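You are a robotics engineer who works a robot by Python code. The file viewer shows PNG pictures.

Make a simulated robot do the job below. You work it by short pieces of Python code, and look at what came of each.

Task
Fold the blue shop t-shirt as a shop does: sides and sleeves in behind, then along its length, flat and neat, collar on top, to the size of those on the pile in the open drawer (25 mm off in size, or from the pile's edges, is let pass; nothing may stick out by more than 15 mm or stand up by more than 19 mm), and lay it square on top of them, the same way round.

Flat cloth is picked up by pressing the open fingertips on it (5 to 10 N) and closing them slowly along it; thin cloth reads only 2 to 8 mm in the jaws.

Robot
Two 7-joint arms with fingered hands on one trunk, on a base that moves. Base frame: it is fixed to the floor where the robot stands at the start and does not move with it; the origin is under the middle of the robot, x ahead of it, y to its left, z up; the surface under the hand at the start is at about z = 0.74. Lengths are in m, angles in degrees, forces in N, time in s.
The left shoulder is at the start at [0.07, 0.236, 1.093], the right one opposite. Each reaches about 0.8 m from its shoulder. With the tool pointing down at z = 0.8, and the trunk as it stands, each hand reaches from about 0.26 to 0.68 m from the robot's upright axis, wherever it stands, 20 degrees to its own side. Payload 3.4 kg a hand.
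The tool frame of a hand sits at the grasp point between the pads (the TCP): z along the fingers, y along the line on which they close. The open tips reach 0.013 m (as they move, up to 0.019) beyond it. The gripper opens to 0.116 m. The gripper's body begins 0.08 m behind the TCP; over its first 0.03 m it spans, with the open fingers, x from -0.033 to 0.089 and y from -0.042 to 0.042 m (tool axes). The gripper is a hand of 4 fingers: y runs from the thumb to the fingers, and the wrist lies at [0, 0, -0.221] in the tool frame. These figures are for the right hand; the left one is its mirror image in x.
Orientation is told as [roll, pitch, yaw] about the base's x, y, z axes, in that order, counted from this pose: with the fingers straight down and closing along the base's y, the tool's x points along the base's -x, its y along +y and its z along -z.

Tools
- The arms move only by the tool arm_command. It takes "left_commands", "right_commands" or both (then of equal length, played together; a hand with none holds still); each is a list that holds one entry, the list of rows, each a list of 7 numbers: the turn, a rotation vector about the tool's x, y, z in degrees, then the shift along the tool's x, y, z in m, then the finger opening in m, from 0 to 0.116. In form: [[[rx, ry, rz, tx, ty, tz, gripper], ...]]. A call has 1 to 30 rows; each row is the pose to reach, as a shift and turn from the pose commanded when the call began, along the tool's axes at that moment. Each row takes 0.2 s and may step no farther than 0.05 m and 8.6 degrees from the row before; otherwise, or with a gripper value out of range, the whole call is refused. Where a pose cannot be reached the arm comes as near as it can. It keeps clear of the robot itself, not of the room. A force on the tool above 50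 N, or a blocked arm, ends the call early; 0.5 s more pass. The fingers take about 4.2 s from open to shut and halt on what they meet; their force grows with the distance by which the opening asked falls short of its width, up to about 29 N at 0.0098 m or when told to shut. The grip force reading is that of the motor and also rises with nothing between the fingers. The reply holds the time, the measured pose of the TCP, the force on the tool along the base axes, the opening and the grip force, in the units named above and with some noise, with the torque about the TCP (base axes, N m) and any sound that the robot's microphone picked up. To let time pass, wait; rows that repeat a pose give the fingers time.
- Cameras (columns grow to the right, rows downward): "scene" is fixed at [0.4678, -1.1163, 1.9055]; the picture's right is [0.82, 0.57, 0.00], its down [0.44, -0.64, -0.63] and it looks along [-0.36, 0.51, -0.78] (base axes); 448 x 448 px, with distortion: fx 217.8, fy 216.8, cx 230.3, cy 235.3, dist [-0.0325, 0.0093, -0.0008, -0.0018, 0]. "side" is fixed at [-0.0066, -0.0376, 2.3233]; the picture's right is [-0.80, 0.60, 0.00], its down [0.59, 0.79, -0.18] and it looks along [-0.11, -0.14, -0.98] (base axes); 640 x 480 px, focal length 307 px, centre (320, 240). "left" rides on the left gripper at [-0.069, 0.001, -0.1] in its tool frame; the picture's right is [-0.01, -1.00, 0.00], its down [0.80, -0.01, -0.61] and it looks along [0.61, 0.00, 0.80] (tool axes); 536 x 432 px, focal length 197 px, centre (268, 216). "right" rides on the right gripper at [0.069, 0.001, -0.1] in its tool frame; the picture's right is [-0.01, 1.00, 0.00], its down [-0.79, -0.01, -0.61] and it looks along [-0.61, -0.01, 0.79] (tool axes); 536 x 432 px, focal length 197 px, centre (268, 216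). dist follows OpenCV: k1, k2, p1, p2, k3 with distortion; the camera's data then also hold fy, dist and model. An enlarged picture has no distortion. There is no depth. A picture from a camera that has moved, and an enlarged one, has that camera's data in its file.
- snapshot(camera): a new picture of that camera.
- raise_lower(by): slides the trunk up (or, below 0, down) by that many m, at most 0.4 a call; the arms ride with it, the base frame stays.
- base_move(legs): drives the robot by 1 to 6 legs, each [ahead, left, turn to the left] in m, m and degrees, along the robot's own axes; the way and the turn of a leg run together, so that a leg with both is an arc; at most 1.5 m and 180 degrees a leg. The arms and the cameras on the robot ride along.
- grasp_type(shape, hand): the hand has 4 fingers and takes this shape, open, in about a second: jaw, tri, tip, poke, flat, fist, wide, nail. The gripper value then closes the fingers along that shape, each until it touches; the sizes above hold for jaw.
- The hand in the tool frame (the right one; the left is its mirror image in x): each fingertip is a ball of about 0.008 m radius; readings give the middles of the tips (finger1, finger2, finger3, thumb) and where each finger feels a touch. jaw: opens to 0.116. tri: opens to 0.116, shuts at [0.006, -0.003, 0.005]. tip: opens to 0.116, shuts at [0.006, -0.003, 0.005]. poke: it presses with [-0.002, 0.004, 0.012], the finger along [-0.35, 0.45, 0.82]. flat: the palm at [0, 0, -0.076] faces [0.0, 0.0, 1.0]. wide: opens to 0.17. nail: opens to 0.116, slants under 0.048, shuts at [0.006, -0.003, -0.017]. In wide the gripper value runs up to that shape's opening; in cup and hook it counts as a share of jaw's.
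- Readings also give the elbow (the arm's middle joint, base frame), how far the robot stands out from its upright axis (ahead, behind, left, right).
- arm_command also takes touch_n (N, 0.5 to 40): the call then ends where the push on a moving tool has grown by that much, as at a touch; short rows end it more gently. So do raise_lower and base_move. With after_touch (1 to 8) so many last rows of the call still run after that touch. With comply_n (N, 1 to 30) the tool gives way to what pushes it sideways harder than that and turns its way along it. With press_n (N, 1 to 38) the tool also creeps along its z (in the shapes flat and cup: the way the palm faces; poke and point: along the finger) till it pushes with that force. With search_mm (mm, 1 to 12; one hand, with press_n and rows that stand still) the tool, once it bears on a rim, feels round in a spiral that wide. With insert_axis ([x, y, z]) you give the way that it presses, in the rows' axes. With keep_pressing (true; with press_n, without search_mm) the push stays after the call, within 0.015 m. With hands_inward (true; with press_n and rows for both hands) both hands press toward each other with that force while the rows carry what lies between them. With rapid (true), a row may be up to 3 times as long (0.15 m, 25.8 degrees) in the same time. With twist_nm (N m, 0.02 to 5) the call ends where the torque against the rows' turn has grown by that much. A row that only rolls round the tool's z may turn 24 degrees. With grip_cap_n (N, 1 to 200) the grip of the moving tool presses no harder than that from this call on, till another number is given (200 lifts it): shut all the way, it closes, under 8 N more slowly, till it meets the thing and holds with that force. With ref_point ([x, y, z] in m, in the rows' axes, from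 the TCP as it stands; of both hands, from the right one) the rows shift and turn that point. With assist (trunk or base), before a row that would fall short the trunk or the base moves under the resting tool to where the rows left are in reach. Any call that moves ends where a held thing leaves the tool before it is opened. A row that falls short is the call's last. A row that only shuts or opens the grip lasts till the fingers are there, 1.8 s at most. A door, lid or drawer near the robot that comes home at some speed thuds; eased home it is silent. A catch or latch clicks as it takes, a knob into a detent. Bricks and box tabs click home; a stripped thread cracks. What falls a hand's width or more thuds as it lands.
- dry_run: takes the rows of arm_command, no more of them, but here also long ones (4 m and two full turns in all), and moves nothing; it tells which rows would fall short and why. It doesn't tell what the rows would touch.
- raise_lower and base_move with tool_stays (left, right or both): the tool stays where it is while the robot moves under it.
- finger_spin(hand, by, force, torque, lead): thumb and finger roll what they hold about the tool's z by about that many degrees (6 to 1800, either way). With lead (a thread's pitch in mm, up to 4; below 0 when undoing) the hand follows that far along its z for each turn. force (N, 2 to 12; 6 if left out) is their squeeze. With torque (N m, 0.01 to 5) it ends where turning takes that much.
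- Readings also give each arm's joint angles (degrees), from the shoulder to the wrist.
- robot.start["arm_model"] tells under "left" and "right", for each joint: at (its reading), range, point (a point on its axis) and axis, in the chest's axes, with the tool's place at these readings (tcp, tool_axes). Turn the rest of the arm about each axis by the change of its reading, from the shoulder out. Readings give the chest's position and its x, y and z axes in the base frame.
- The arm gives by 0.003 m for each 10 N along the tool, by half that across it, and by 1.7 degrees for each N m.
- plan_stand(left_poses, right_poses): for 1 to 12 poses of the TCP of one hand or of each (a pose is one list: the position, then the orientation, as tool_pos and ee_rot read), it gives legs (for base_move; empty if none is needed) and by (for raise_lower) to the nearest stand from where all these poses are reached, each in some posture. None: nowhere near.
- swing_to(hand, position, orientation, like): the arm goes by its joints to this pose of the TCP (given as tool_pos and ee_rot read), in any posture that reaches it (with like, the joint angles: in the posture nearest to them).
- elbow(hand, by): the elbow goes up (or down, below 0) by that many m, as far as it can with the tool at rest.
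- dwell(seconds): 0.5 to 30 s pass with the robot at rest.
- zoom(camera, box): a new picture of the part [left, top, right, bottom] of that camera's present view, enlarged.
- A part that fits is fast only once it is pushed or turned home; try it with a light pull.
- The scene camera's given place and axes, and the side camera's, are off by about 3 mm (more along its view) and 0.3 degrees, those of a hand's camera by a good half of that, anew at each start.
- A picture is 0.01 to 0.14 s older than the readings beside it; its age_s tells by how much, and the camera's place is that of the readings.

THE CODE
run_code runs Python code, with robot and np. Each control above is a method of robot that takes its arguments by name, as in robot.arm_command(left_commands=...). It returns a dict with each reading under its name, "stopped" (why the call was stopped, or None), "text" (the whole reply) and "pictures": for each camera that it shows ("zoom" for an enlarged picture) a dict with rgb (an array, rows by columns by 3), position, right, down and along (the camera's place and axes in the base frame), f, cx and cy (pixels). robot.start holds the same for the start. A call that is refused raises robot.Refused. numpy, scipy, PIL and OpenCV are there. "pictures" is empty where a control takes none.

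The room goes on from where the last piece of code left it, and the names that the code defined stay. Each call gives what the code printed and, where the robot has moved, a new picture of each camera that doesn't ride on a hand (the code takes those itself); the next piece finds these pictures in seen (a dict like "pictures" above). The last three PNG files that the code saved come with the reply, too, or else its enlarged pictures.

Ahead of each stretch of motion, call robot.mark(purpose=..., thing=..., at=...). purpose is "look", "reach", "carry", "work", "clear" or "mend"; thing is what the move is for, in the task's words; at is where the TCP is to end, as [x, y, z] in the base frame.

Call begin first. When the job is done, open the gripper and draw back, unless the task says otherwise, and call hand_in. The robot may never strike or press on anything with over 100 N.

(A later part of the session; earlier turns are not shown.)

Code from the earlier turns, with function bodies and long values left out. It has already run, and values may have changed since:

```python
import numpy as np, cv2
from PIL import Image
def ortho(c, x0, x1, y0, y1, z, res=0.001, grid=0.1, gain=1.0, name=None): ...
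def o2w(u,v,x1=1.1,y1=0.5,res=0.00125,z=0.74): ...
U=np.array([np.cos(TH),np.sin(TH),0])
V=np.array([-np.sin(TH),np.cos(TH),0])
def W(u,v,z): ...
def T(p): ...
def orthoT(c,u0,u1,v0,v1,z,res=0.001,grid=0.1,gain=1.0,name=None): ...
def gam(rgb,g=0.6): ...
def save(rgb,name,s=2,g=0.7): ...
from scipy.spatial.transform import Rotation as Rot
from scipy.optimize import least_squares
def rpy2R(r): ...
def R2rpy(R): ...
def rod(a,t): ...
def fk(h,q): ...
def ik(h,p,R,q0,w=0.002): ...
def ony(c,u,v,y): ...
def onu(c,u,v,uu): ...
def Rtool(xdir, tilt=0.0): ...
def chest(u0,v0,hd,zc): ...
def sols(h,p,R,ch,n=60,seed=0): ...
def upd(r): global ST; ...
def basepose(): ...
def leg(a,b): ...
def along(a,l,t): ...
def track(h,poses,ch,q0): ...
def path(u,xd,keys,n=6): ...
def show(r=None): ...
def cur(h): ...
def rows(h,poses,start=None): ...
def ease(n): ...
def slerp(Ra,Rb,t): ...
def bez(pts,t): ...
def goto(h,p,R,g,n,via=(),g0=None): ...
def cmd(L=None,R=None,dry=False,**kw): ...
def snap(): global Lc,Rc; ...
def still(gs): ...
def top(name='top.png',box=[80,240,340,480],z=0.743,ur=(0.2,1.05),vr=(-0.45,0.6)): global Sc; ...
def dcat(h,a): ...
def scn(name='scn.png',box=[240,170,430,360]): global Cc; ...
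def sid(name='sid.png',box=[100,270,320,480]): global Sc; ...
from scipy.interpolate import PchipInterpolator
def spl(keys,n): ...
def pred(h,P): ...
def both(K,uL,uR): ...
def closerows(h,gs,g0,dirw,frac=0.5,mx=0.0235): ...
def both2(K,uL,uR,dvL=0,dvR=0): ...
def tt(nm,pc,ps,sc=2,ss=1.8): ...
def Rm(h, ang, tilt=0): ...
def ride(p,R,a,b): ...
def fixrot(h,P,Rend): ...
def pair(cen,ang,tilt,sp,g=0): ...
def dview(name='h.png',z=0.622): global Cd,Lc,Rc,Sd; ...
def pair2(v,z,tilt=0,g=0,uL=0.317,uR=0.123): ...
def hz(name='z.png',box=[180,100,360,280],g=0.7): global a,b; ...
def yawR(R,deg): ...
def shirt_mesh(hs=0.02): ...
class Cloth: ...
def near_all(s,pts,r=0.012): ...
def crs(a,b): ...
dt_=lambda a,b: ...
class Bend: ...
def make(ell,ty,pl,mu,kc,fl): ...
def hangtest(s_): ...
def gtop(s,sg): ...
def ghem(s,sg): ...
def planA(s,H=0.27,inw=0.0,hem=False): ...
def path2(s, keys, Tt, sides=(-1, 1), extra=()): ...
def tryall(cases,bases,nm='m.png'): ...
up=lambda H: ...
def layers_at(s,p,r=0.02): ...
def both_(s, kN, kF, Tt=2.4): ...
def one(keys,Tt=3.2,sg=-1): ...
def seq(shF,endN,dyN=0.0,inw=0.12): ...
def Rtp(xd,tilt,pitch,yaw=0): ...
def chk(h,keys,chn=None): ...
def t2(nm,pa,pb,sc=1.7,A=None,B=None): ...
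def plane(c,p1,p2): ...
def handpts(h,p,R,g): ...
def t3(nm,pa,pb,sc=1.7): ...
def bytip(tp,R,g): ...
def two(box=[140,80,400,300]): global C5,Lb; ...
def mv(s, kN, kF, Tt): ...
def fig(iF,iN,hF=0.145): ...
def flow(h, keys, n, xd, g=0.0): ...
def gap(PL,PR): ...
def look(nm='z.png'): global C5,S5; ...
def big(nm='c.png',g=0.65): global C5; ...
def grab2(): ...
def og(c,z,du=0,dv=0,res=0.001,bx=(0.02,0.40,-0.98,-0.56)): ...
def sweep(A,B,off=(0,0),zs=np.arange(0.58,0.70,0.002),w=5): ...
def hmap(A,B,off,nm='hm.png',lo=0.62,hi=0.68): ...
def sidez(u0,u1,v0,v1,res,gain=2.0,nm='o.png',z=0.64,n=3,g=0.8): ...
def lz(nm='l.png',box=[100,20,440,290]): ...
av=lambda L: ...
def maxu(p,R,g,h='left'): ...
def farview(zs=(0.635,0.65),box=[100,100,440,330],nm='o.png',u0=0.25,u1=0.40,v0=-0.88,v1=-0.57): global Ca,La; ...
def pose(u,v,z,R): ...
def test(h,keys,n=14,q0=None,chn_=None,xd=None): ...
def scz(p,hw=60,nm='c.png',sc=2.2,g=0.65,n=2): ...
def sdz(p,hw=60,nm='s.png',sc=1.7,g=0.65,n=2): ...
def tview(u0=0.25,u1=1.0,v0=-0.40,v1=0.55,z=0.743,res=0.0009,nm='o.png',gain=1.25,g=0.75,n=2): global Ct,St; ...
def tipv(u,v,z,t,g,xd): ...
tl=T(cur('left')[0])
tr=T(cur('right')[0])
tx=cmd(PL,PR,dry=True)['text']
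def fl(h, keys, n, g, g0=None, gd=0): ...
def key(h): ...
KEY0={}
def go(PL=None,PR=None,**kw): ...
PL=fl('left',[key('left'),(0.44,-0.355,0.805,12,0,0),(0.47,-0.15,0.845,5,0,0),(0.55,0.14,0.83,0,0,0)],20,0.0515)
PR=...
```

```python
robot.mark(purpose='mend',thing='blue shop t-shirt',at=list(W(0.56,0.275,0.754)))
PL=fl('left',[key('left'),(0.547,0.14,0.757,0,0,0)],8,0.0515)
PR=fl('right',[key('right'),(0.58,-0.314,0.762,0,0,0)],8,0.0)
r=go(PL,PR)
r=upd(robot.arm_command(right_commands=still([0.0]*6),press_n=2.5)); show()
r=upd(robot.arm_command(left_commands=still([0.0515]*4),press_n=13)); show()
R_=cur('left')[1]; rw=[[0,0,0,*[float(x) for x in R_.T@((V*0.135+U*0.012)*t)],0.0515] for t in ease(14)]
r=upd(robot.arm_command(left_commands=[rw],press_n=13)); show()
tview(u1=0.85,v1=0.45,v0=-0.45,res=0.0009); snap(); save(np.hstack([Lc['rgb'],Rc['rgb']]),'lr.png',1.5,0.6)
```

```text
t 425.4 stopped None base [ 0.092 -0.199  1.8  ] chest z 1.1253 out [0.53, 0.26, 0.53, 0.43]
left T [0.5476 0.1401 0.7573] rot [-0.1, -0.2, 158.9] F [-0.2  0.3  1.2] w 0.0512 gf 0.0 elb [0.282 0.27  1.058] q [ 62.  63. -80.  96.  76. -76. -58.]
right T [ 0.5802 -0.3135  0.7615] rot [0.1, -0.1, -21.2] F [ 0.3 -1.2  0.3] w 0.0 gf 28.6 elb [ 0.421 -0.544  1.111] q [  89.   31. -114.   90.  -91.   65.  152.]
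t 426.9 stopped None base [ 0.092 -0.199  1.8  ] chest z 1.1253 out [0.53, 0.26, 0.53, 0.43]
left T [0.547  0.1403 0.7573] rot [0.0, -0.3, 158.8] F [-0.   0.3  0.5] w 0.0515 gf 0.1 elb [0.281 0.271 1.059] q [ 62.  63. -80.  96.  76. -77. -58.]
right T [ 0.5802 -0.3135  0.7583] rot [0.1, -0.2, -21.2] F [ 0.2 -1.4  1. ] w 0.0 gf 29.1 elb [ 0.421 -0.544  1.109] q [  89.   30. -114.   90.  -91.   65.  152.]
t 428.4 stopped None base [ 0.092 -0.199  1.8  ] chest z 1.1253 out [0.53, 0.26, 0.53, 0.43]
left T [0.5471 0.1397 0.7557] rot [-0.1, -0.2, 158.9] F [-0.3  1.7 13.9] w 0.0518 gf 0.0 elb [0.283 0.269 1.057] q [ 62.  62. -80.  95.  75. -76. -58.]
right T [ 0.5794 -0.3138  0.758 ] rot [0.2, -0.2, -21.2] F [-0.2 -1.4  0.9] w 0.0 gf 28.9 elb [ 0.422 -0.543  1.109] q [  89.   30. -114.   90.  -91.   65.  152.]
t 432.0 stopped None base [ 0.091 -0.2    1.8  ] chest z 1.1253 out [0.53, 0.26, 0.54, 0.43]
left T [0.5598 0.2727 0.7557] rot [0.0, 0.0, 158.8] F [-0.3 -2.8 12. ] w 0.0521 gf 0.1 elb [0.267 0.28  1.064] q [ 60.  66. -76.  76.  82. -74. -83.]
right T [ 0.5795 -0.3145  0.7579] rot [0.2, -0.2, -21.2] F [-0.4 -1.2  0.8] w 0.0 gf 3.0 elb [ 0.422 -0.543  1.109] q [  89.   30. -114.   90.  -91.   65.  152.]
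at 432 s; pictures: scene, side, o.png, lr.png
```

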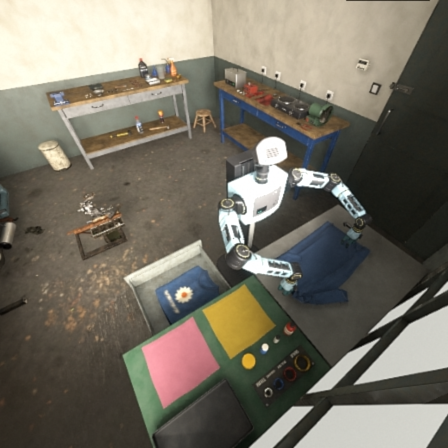

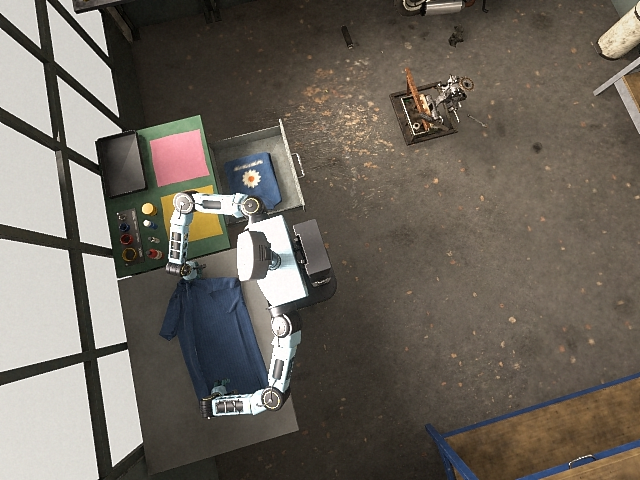

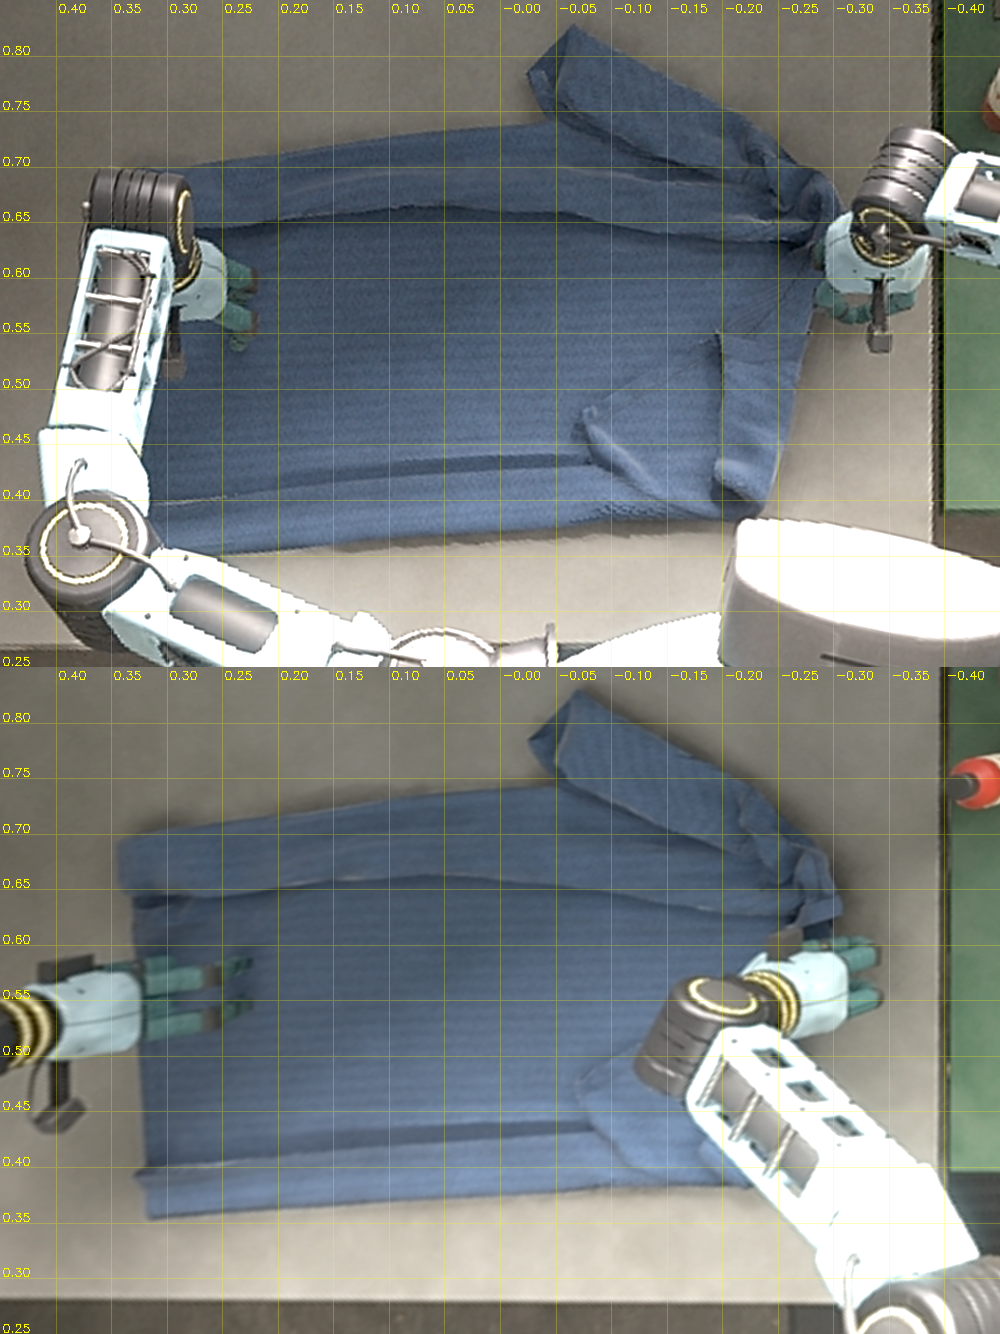

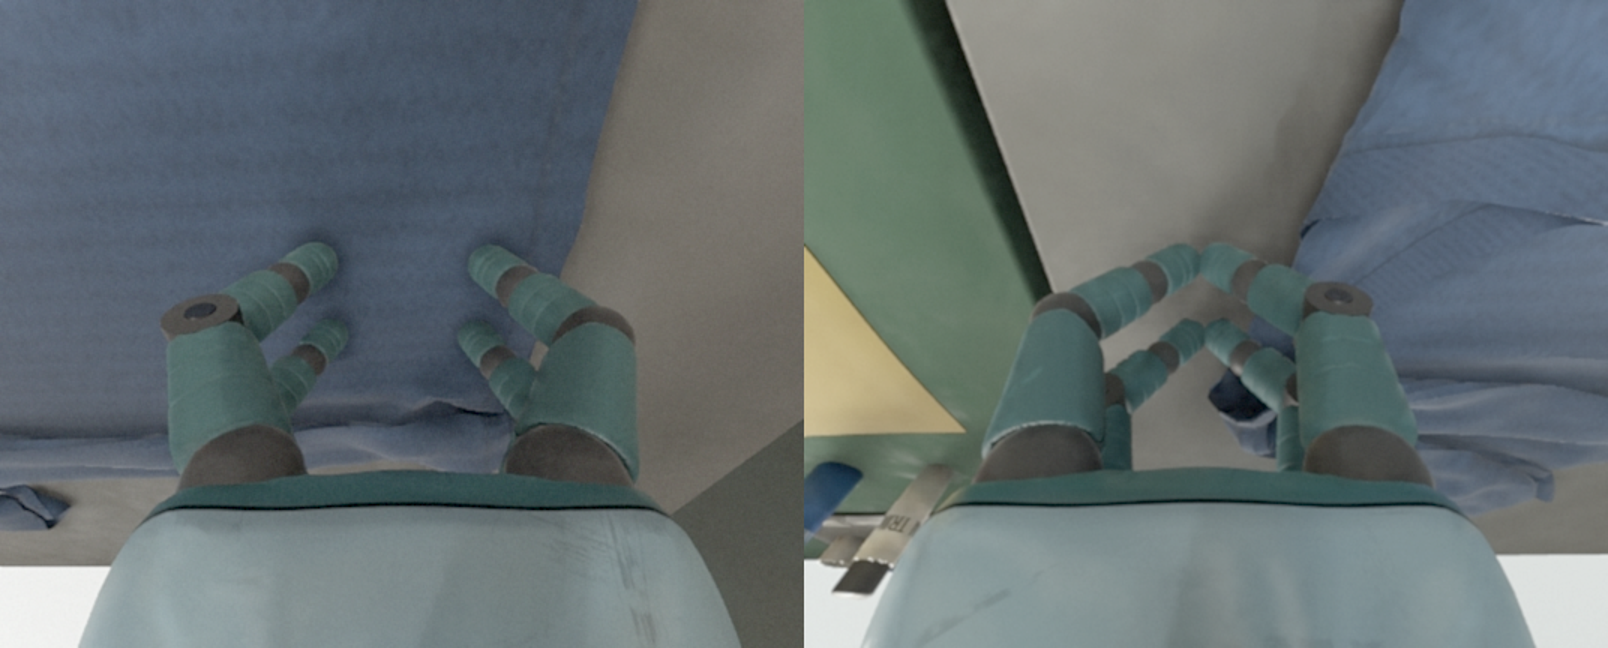

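```python
robot.mark(purpose='mend',thing='blue shop t-shirt',at=list(W(0.50,-0.14,0.82)))
PR=fl('right',[key('right'),(0.575,-0.315,0.80,5,0,0),(0.505,-0.32,0.825,22,0,0)],9,0.04,0.0)
r=go(None,PR)
b=basepose(); r=upd(robot.base_move(legs=[leg(b,[b[0],b[1]+0.18,b[2]])],tool_stays='left')); show()
def rz(nm='r.png',box=[60,0,480,330],cam='right',sc=1.8,g=0.6):
    c=av([robot.zoom(camera=cam,box=box)['pictures']['zoom'] for _ in range(2)]); save(c['rgb'].astype(np.uint8),nm,sc,g); return c
Rz1=rz(); tview(u1=0.85,v1=0.1,v0=-0.4,res=0.0007); scz((0.6,-0.2,0.75),36)
```

```text
t 435.6 stopped None base [ 0.092 -0.199  1.8  ] chest z 1.1253 out [0.52, 0.26, 0.54, 0.38]
left T [0.5597 0.2736 0.7562] rot [0.0, -0.2, 158.8] F [ 0.2 -1.2 13.4] w 0.0515 gf 0.1 elb [0.267 0.279 1.064] q [ 60.  66. -76.  75.  82. -74. -83.]
right T [ 0.5052 -0.3194  0.8251] rot [-22.0, 0.1, -21.3] F [-0.1 -1.4  0.6] w 0.0399 gf 0.1 elb [ 0.433 -0.506  1.155] q [  99.   22. -117.  104.  -90.   87.  172.]
t 440.1 stopped None base [ 0.091 -0.015  2.1  ] chest z 1.1247 out [0.53, 0.26, 0.52, 0.38]
left T [0.5593 0.28   0.7559] rot [-0.1, 0.0, 159.0] F [ 2.   2.4 13.3] w 0.0521 gf 0.1 elb [0.304 0.435 1.044] q [ 61.  56. -78.  94.  73. -79. -53.]
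right T [ 0.5054 -0.1341  0.8249] rot [-22.0, 0.1, -21.2] F [-0.4 -1.2  0.7] w 0.0399 gf 0.0 elb [ 0.434 -0.321  1.155] q [  99.   22. -117.  104.  -90.   87.  172.]
at 440 s; pictures: scene, side, r.png, o.png, c.png
```

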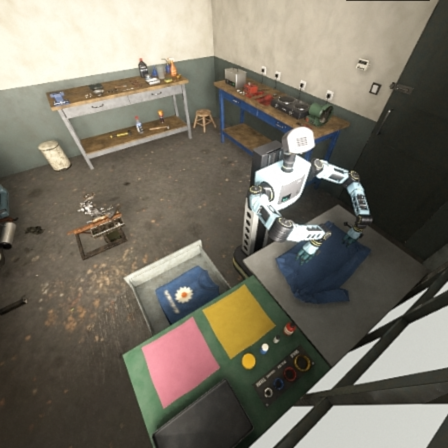

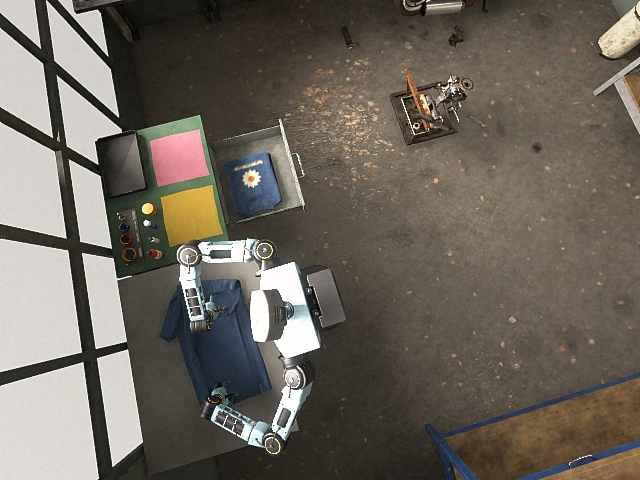

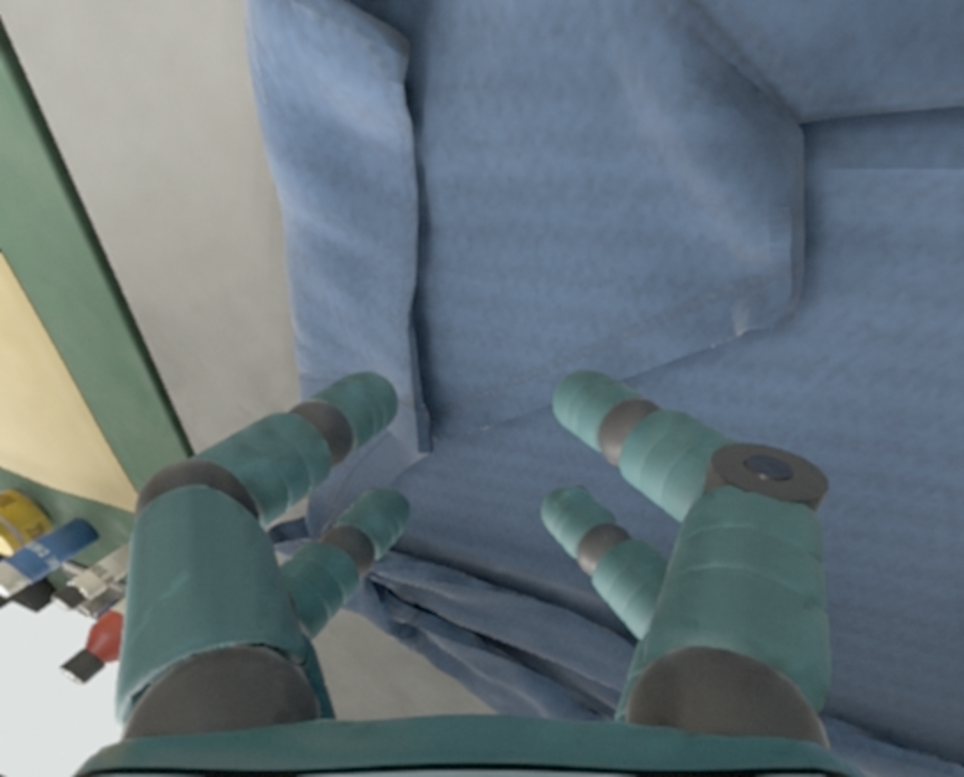

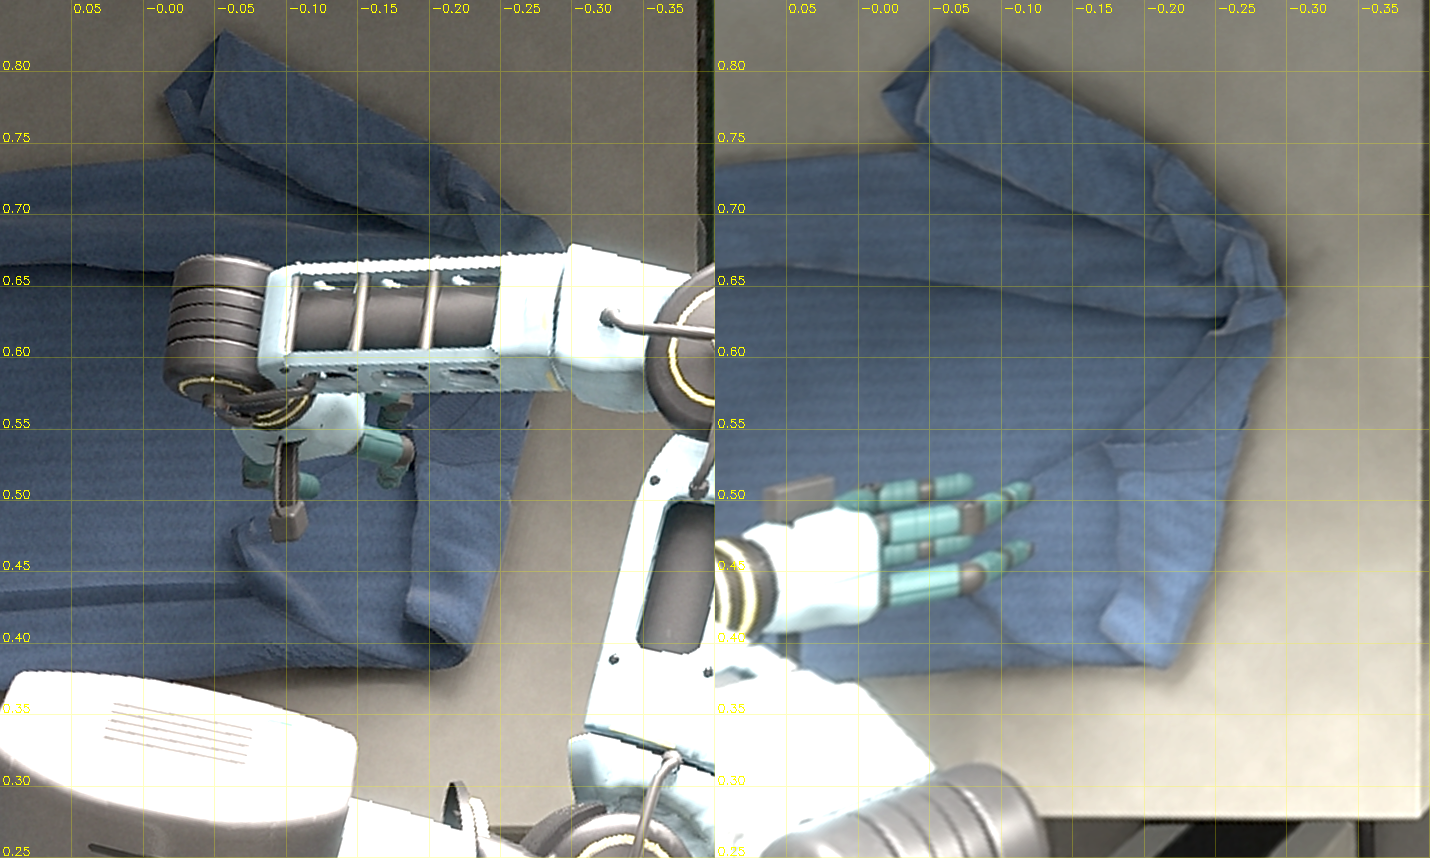

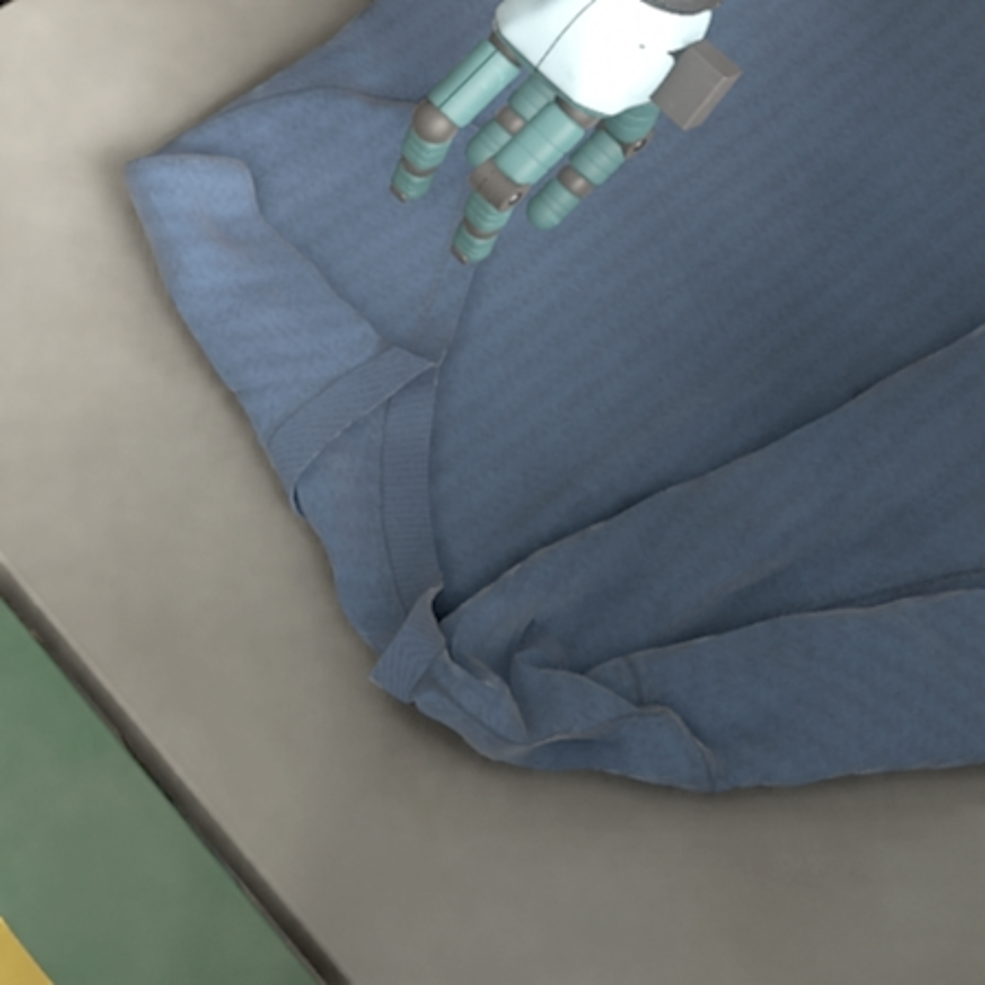

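```python
robot.mark(purpose='mend',thing='blue shop t-shirt',at=list(W(0.462,-0.37,0.79)))
g_=0.066
K=PchipInterpolator([0,0.2,0.42,0.58,0.72,0.88,1],np.array([(0.5054,-0.108,0.81,22),(0.468,-0.135,0.760,29),(0.466,-0.195,0.757,30),(0.466,-0.235,0.762,28),(0.465,-0.27,0.768,24),(0.464,-0.305,0.762,20),(0.463,-0.33,0.758,18)]))(ease(20))
PR=[tipv(k[0],k[1],k[2],k[3],min(g_,0.04+0.0055*(i+1)),-1) for i,k in enumerate(K)]
r=go(None,PR)
Rz1=rz(); tview(u1=0.85,v1=0.1,v0=-0.4,res=0.0007); scz((0.6,-0.2,0.75),36)
```

```text
t 444.6 stopped None base [ 0.091 -0.015  2.1  ] chest z 1.1242 out [0.53, 0.26, 0.51, 0.56]
left T [0.5597 0.2794 0.7565] rot [0.0, 0.0, 159.0] F [-0.   0.9  2.7] w 0.0518 gf 0.0 elb [0.304 0.435 1.044] q [ 61.  56. -78.  94.  73. -79. -53.]
right T [ 0.4635 -0.3681  0.7741] rot [-18.0, 0.1, -21.2] F [ 0.1 -0.1  0. ] w 0.0653 gf 0.0 elb [ 0.263 -0.507  1.086] q [  66.   76.  -92.  123. -120.   87.  144.]
at 445 s; pictures: scene, side, r.png, o.png, c.png
```

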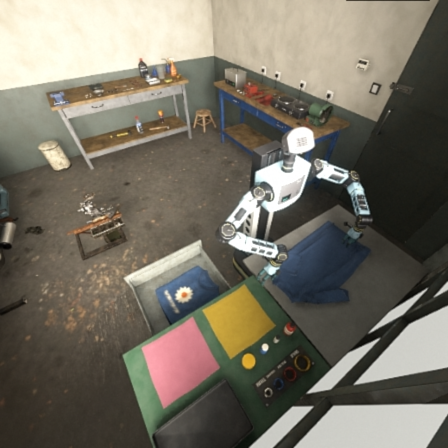

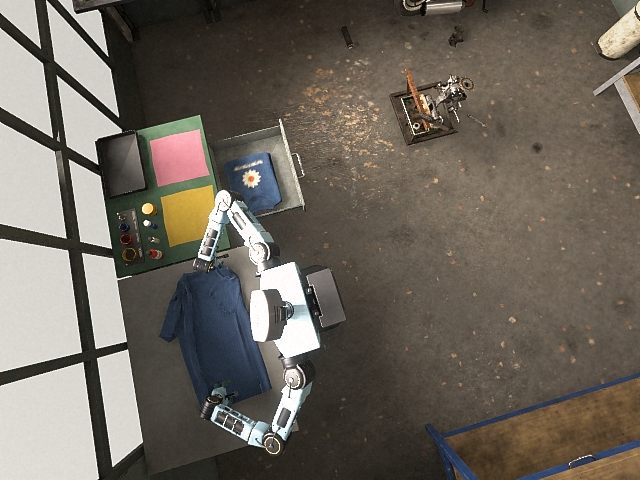

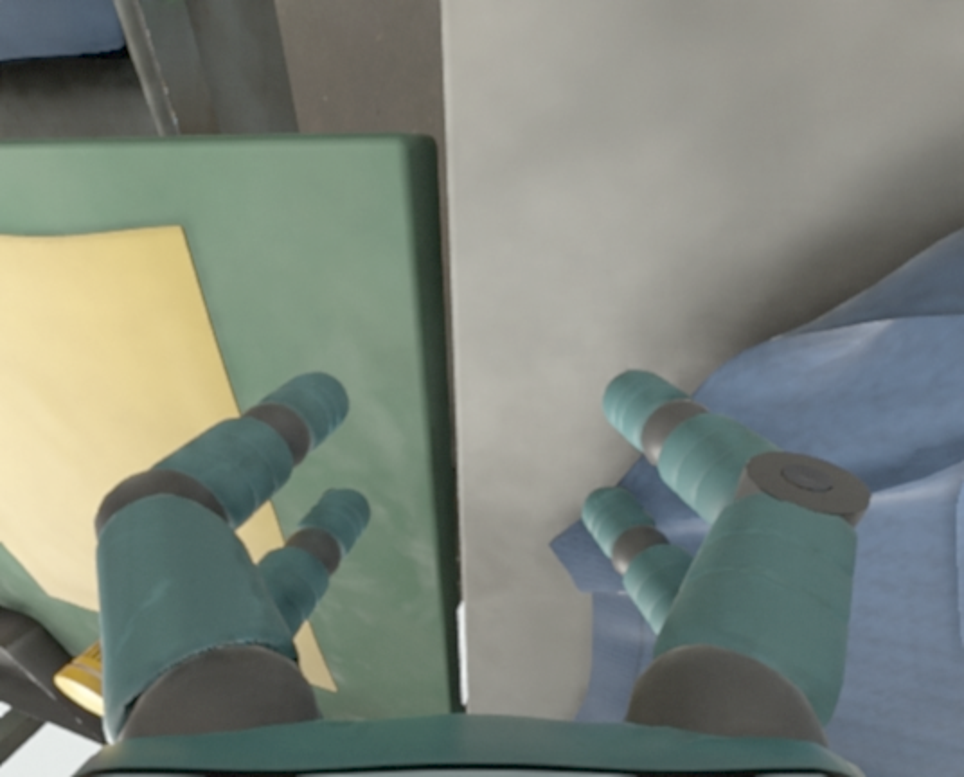

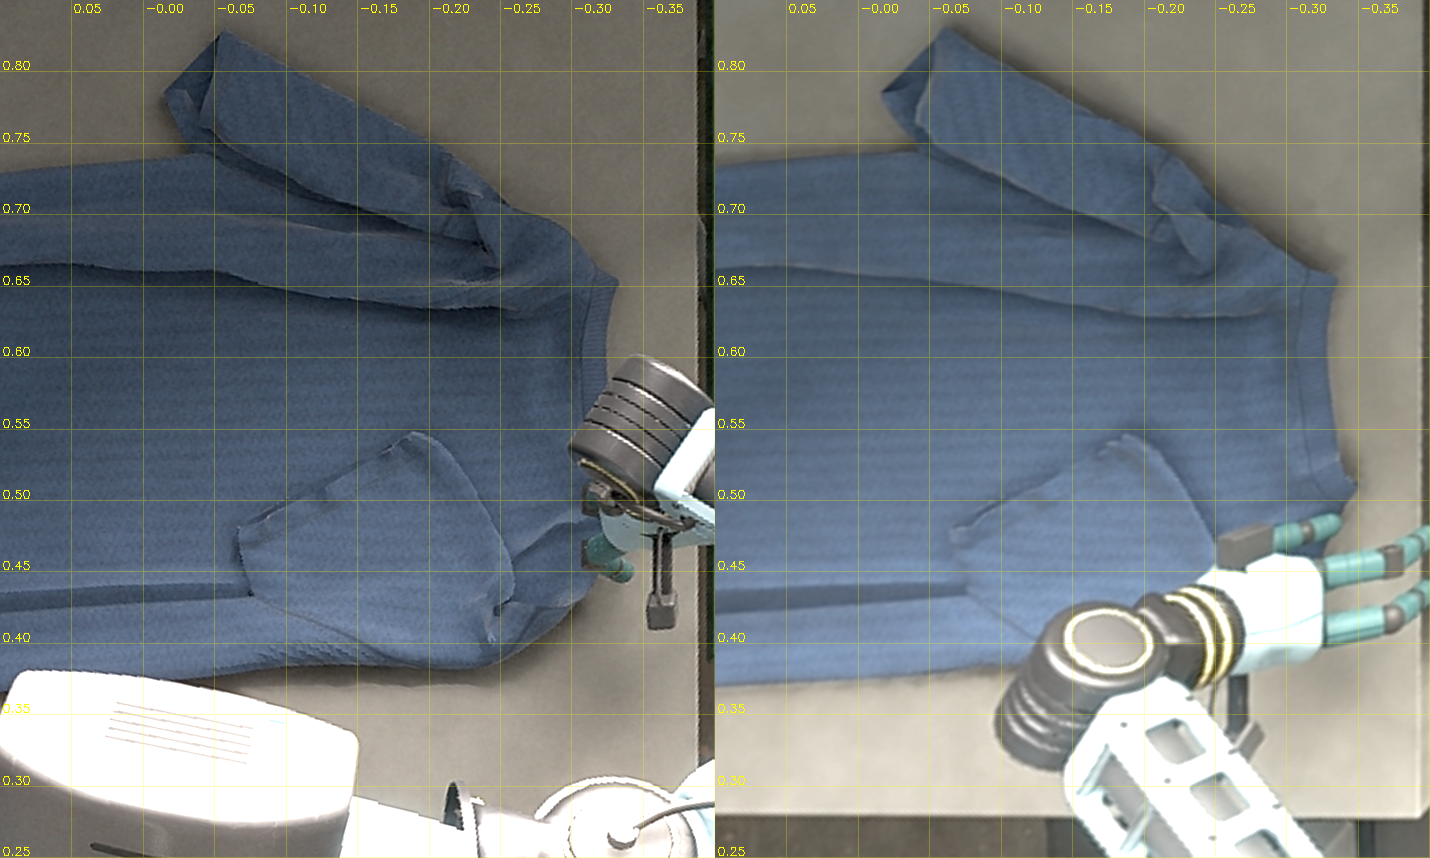

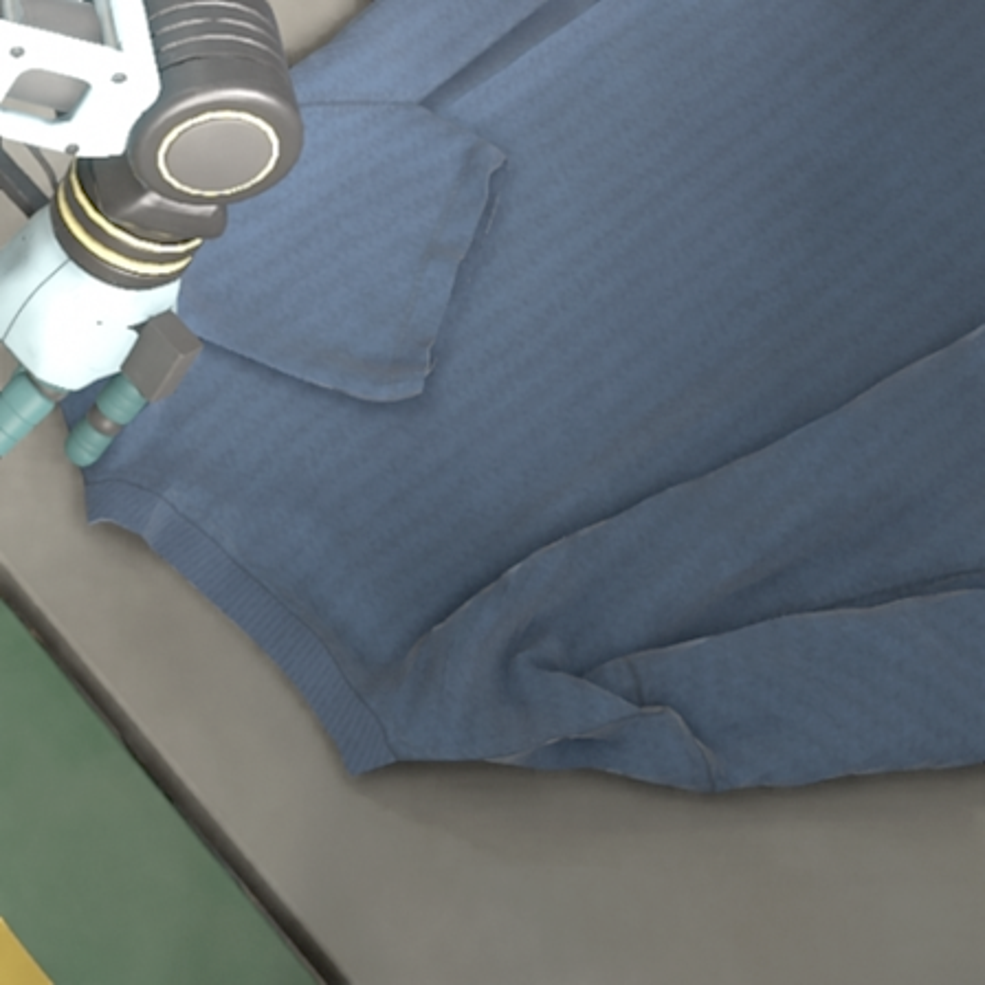

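```python
scz((0.66,0.3,0.75),22,sc=2.2,n=5,g=0.55); tview(u0=0.3,u1=0.85,v0=0.0,v1=0.45,res=0.0006,n=3); rz('l.png',box=[150,180,420,330],cam='left');
```

```text
at 445 s; pictures: c.png, o.png, l.png
```

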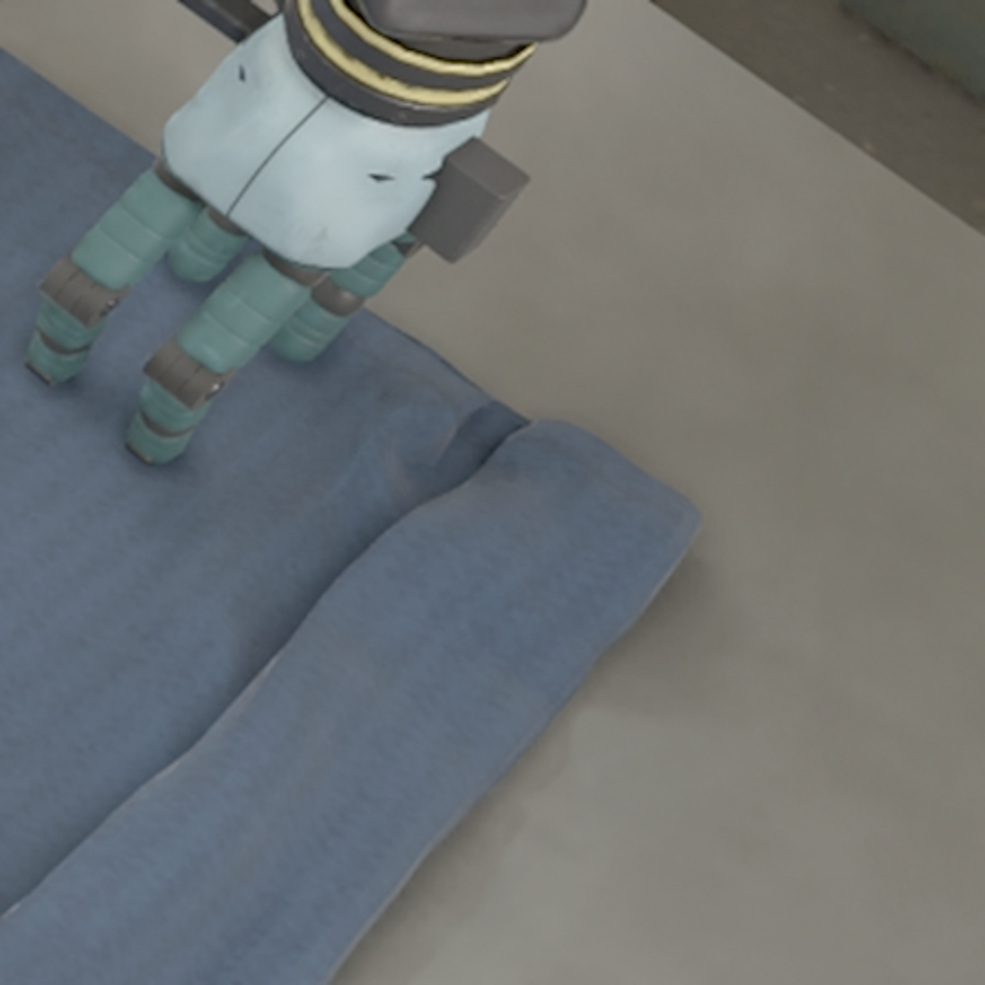

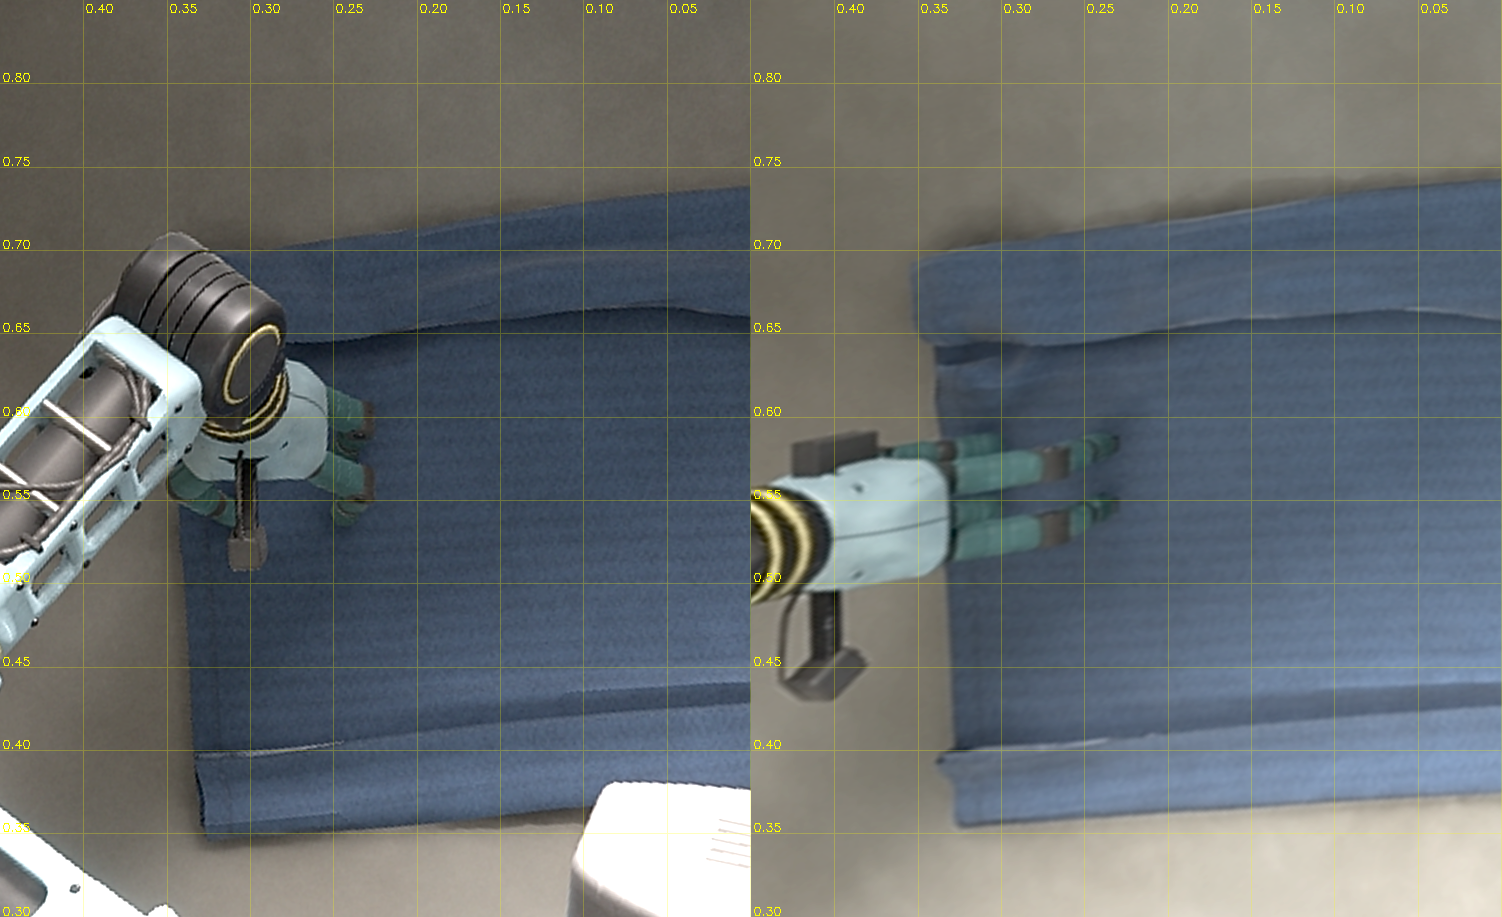

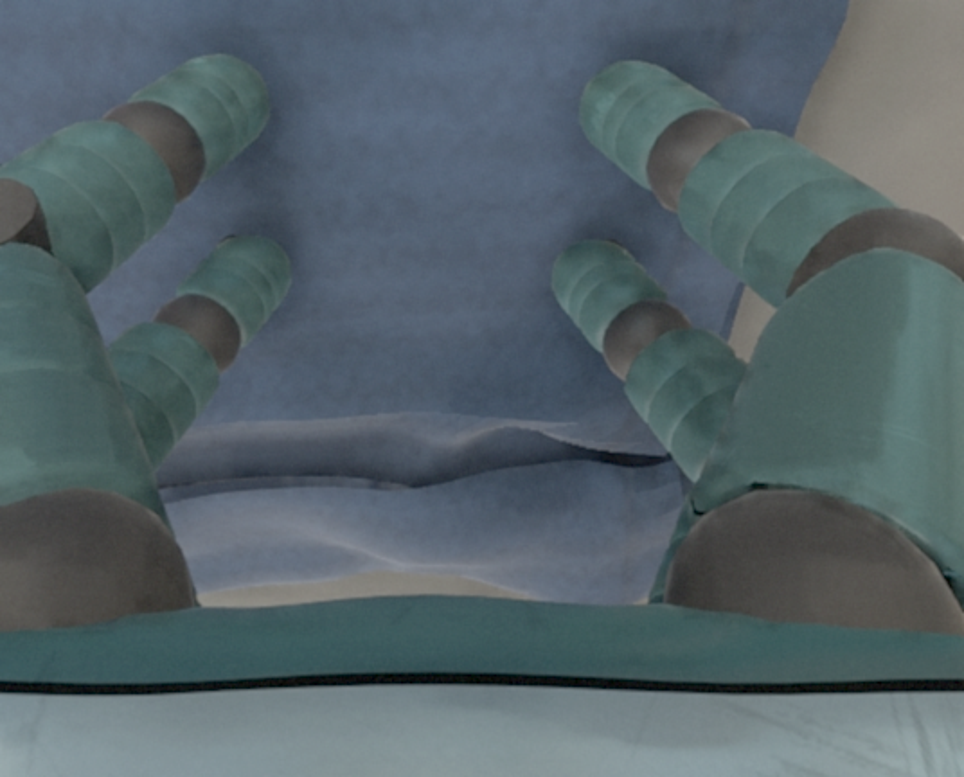

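```python
show()
tview(0.25,1.0,-0.45,0.55)
```

```text
t 444.6 stopped None base [ 0.091 -0.015  2.1  ] chest z 1.1242 out [0.53, 0.26, 0.51, 0.56]
left T [0.5597 0.2794 0.7565] rot [0.0, 0.0, 159.0] F [-0.   0.9  2.7] w 0.0518 gf 0.0 elb [0.304 0.435 1.044] q [ 61.  56. -78.  94.  73. -79. -53.]
right T [ 0.4635 -0.3681  0.7741] rot [-18.0, 0.1, -21.2] F [ 0.1 -0.1  0. ] w 0.0653 gf 0.0 elb [ 0.263 -0.507  1.086] q [  66.   76.  -92.  123. -120.   87.  144.]
at 445 s; pictures: o.png
```

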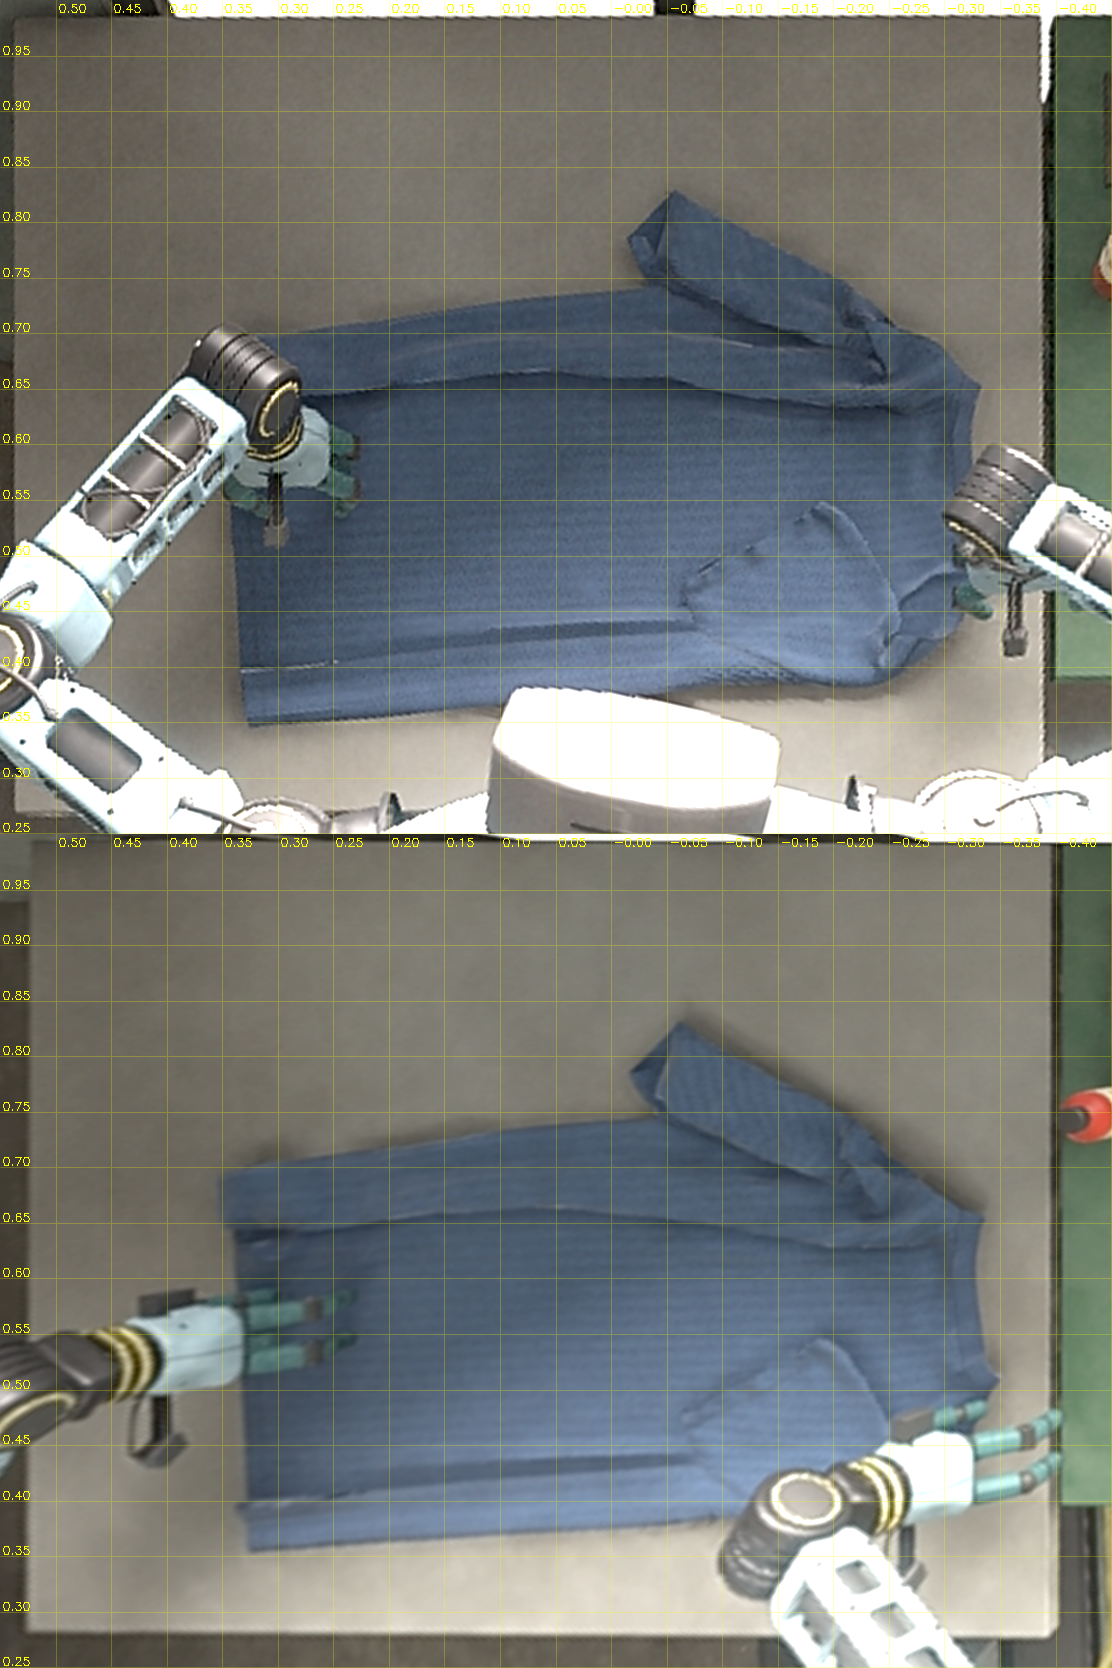

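```python
scz((0.70,0.33,0.745),hw=25,nm='c1.png')
scz((0.77,-0.10,0.745),hw=35,nm='c2.png')
r=robot.snapshot(camera='left'); save(r['pictures']['left']['rgb'],'l.png',2,0.7)
```

```text
at 445 s; pictures: c1.png, c2.png, l.png
```

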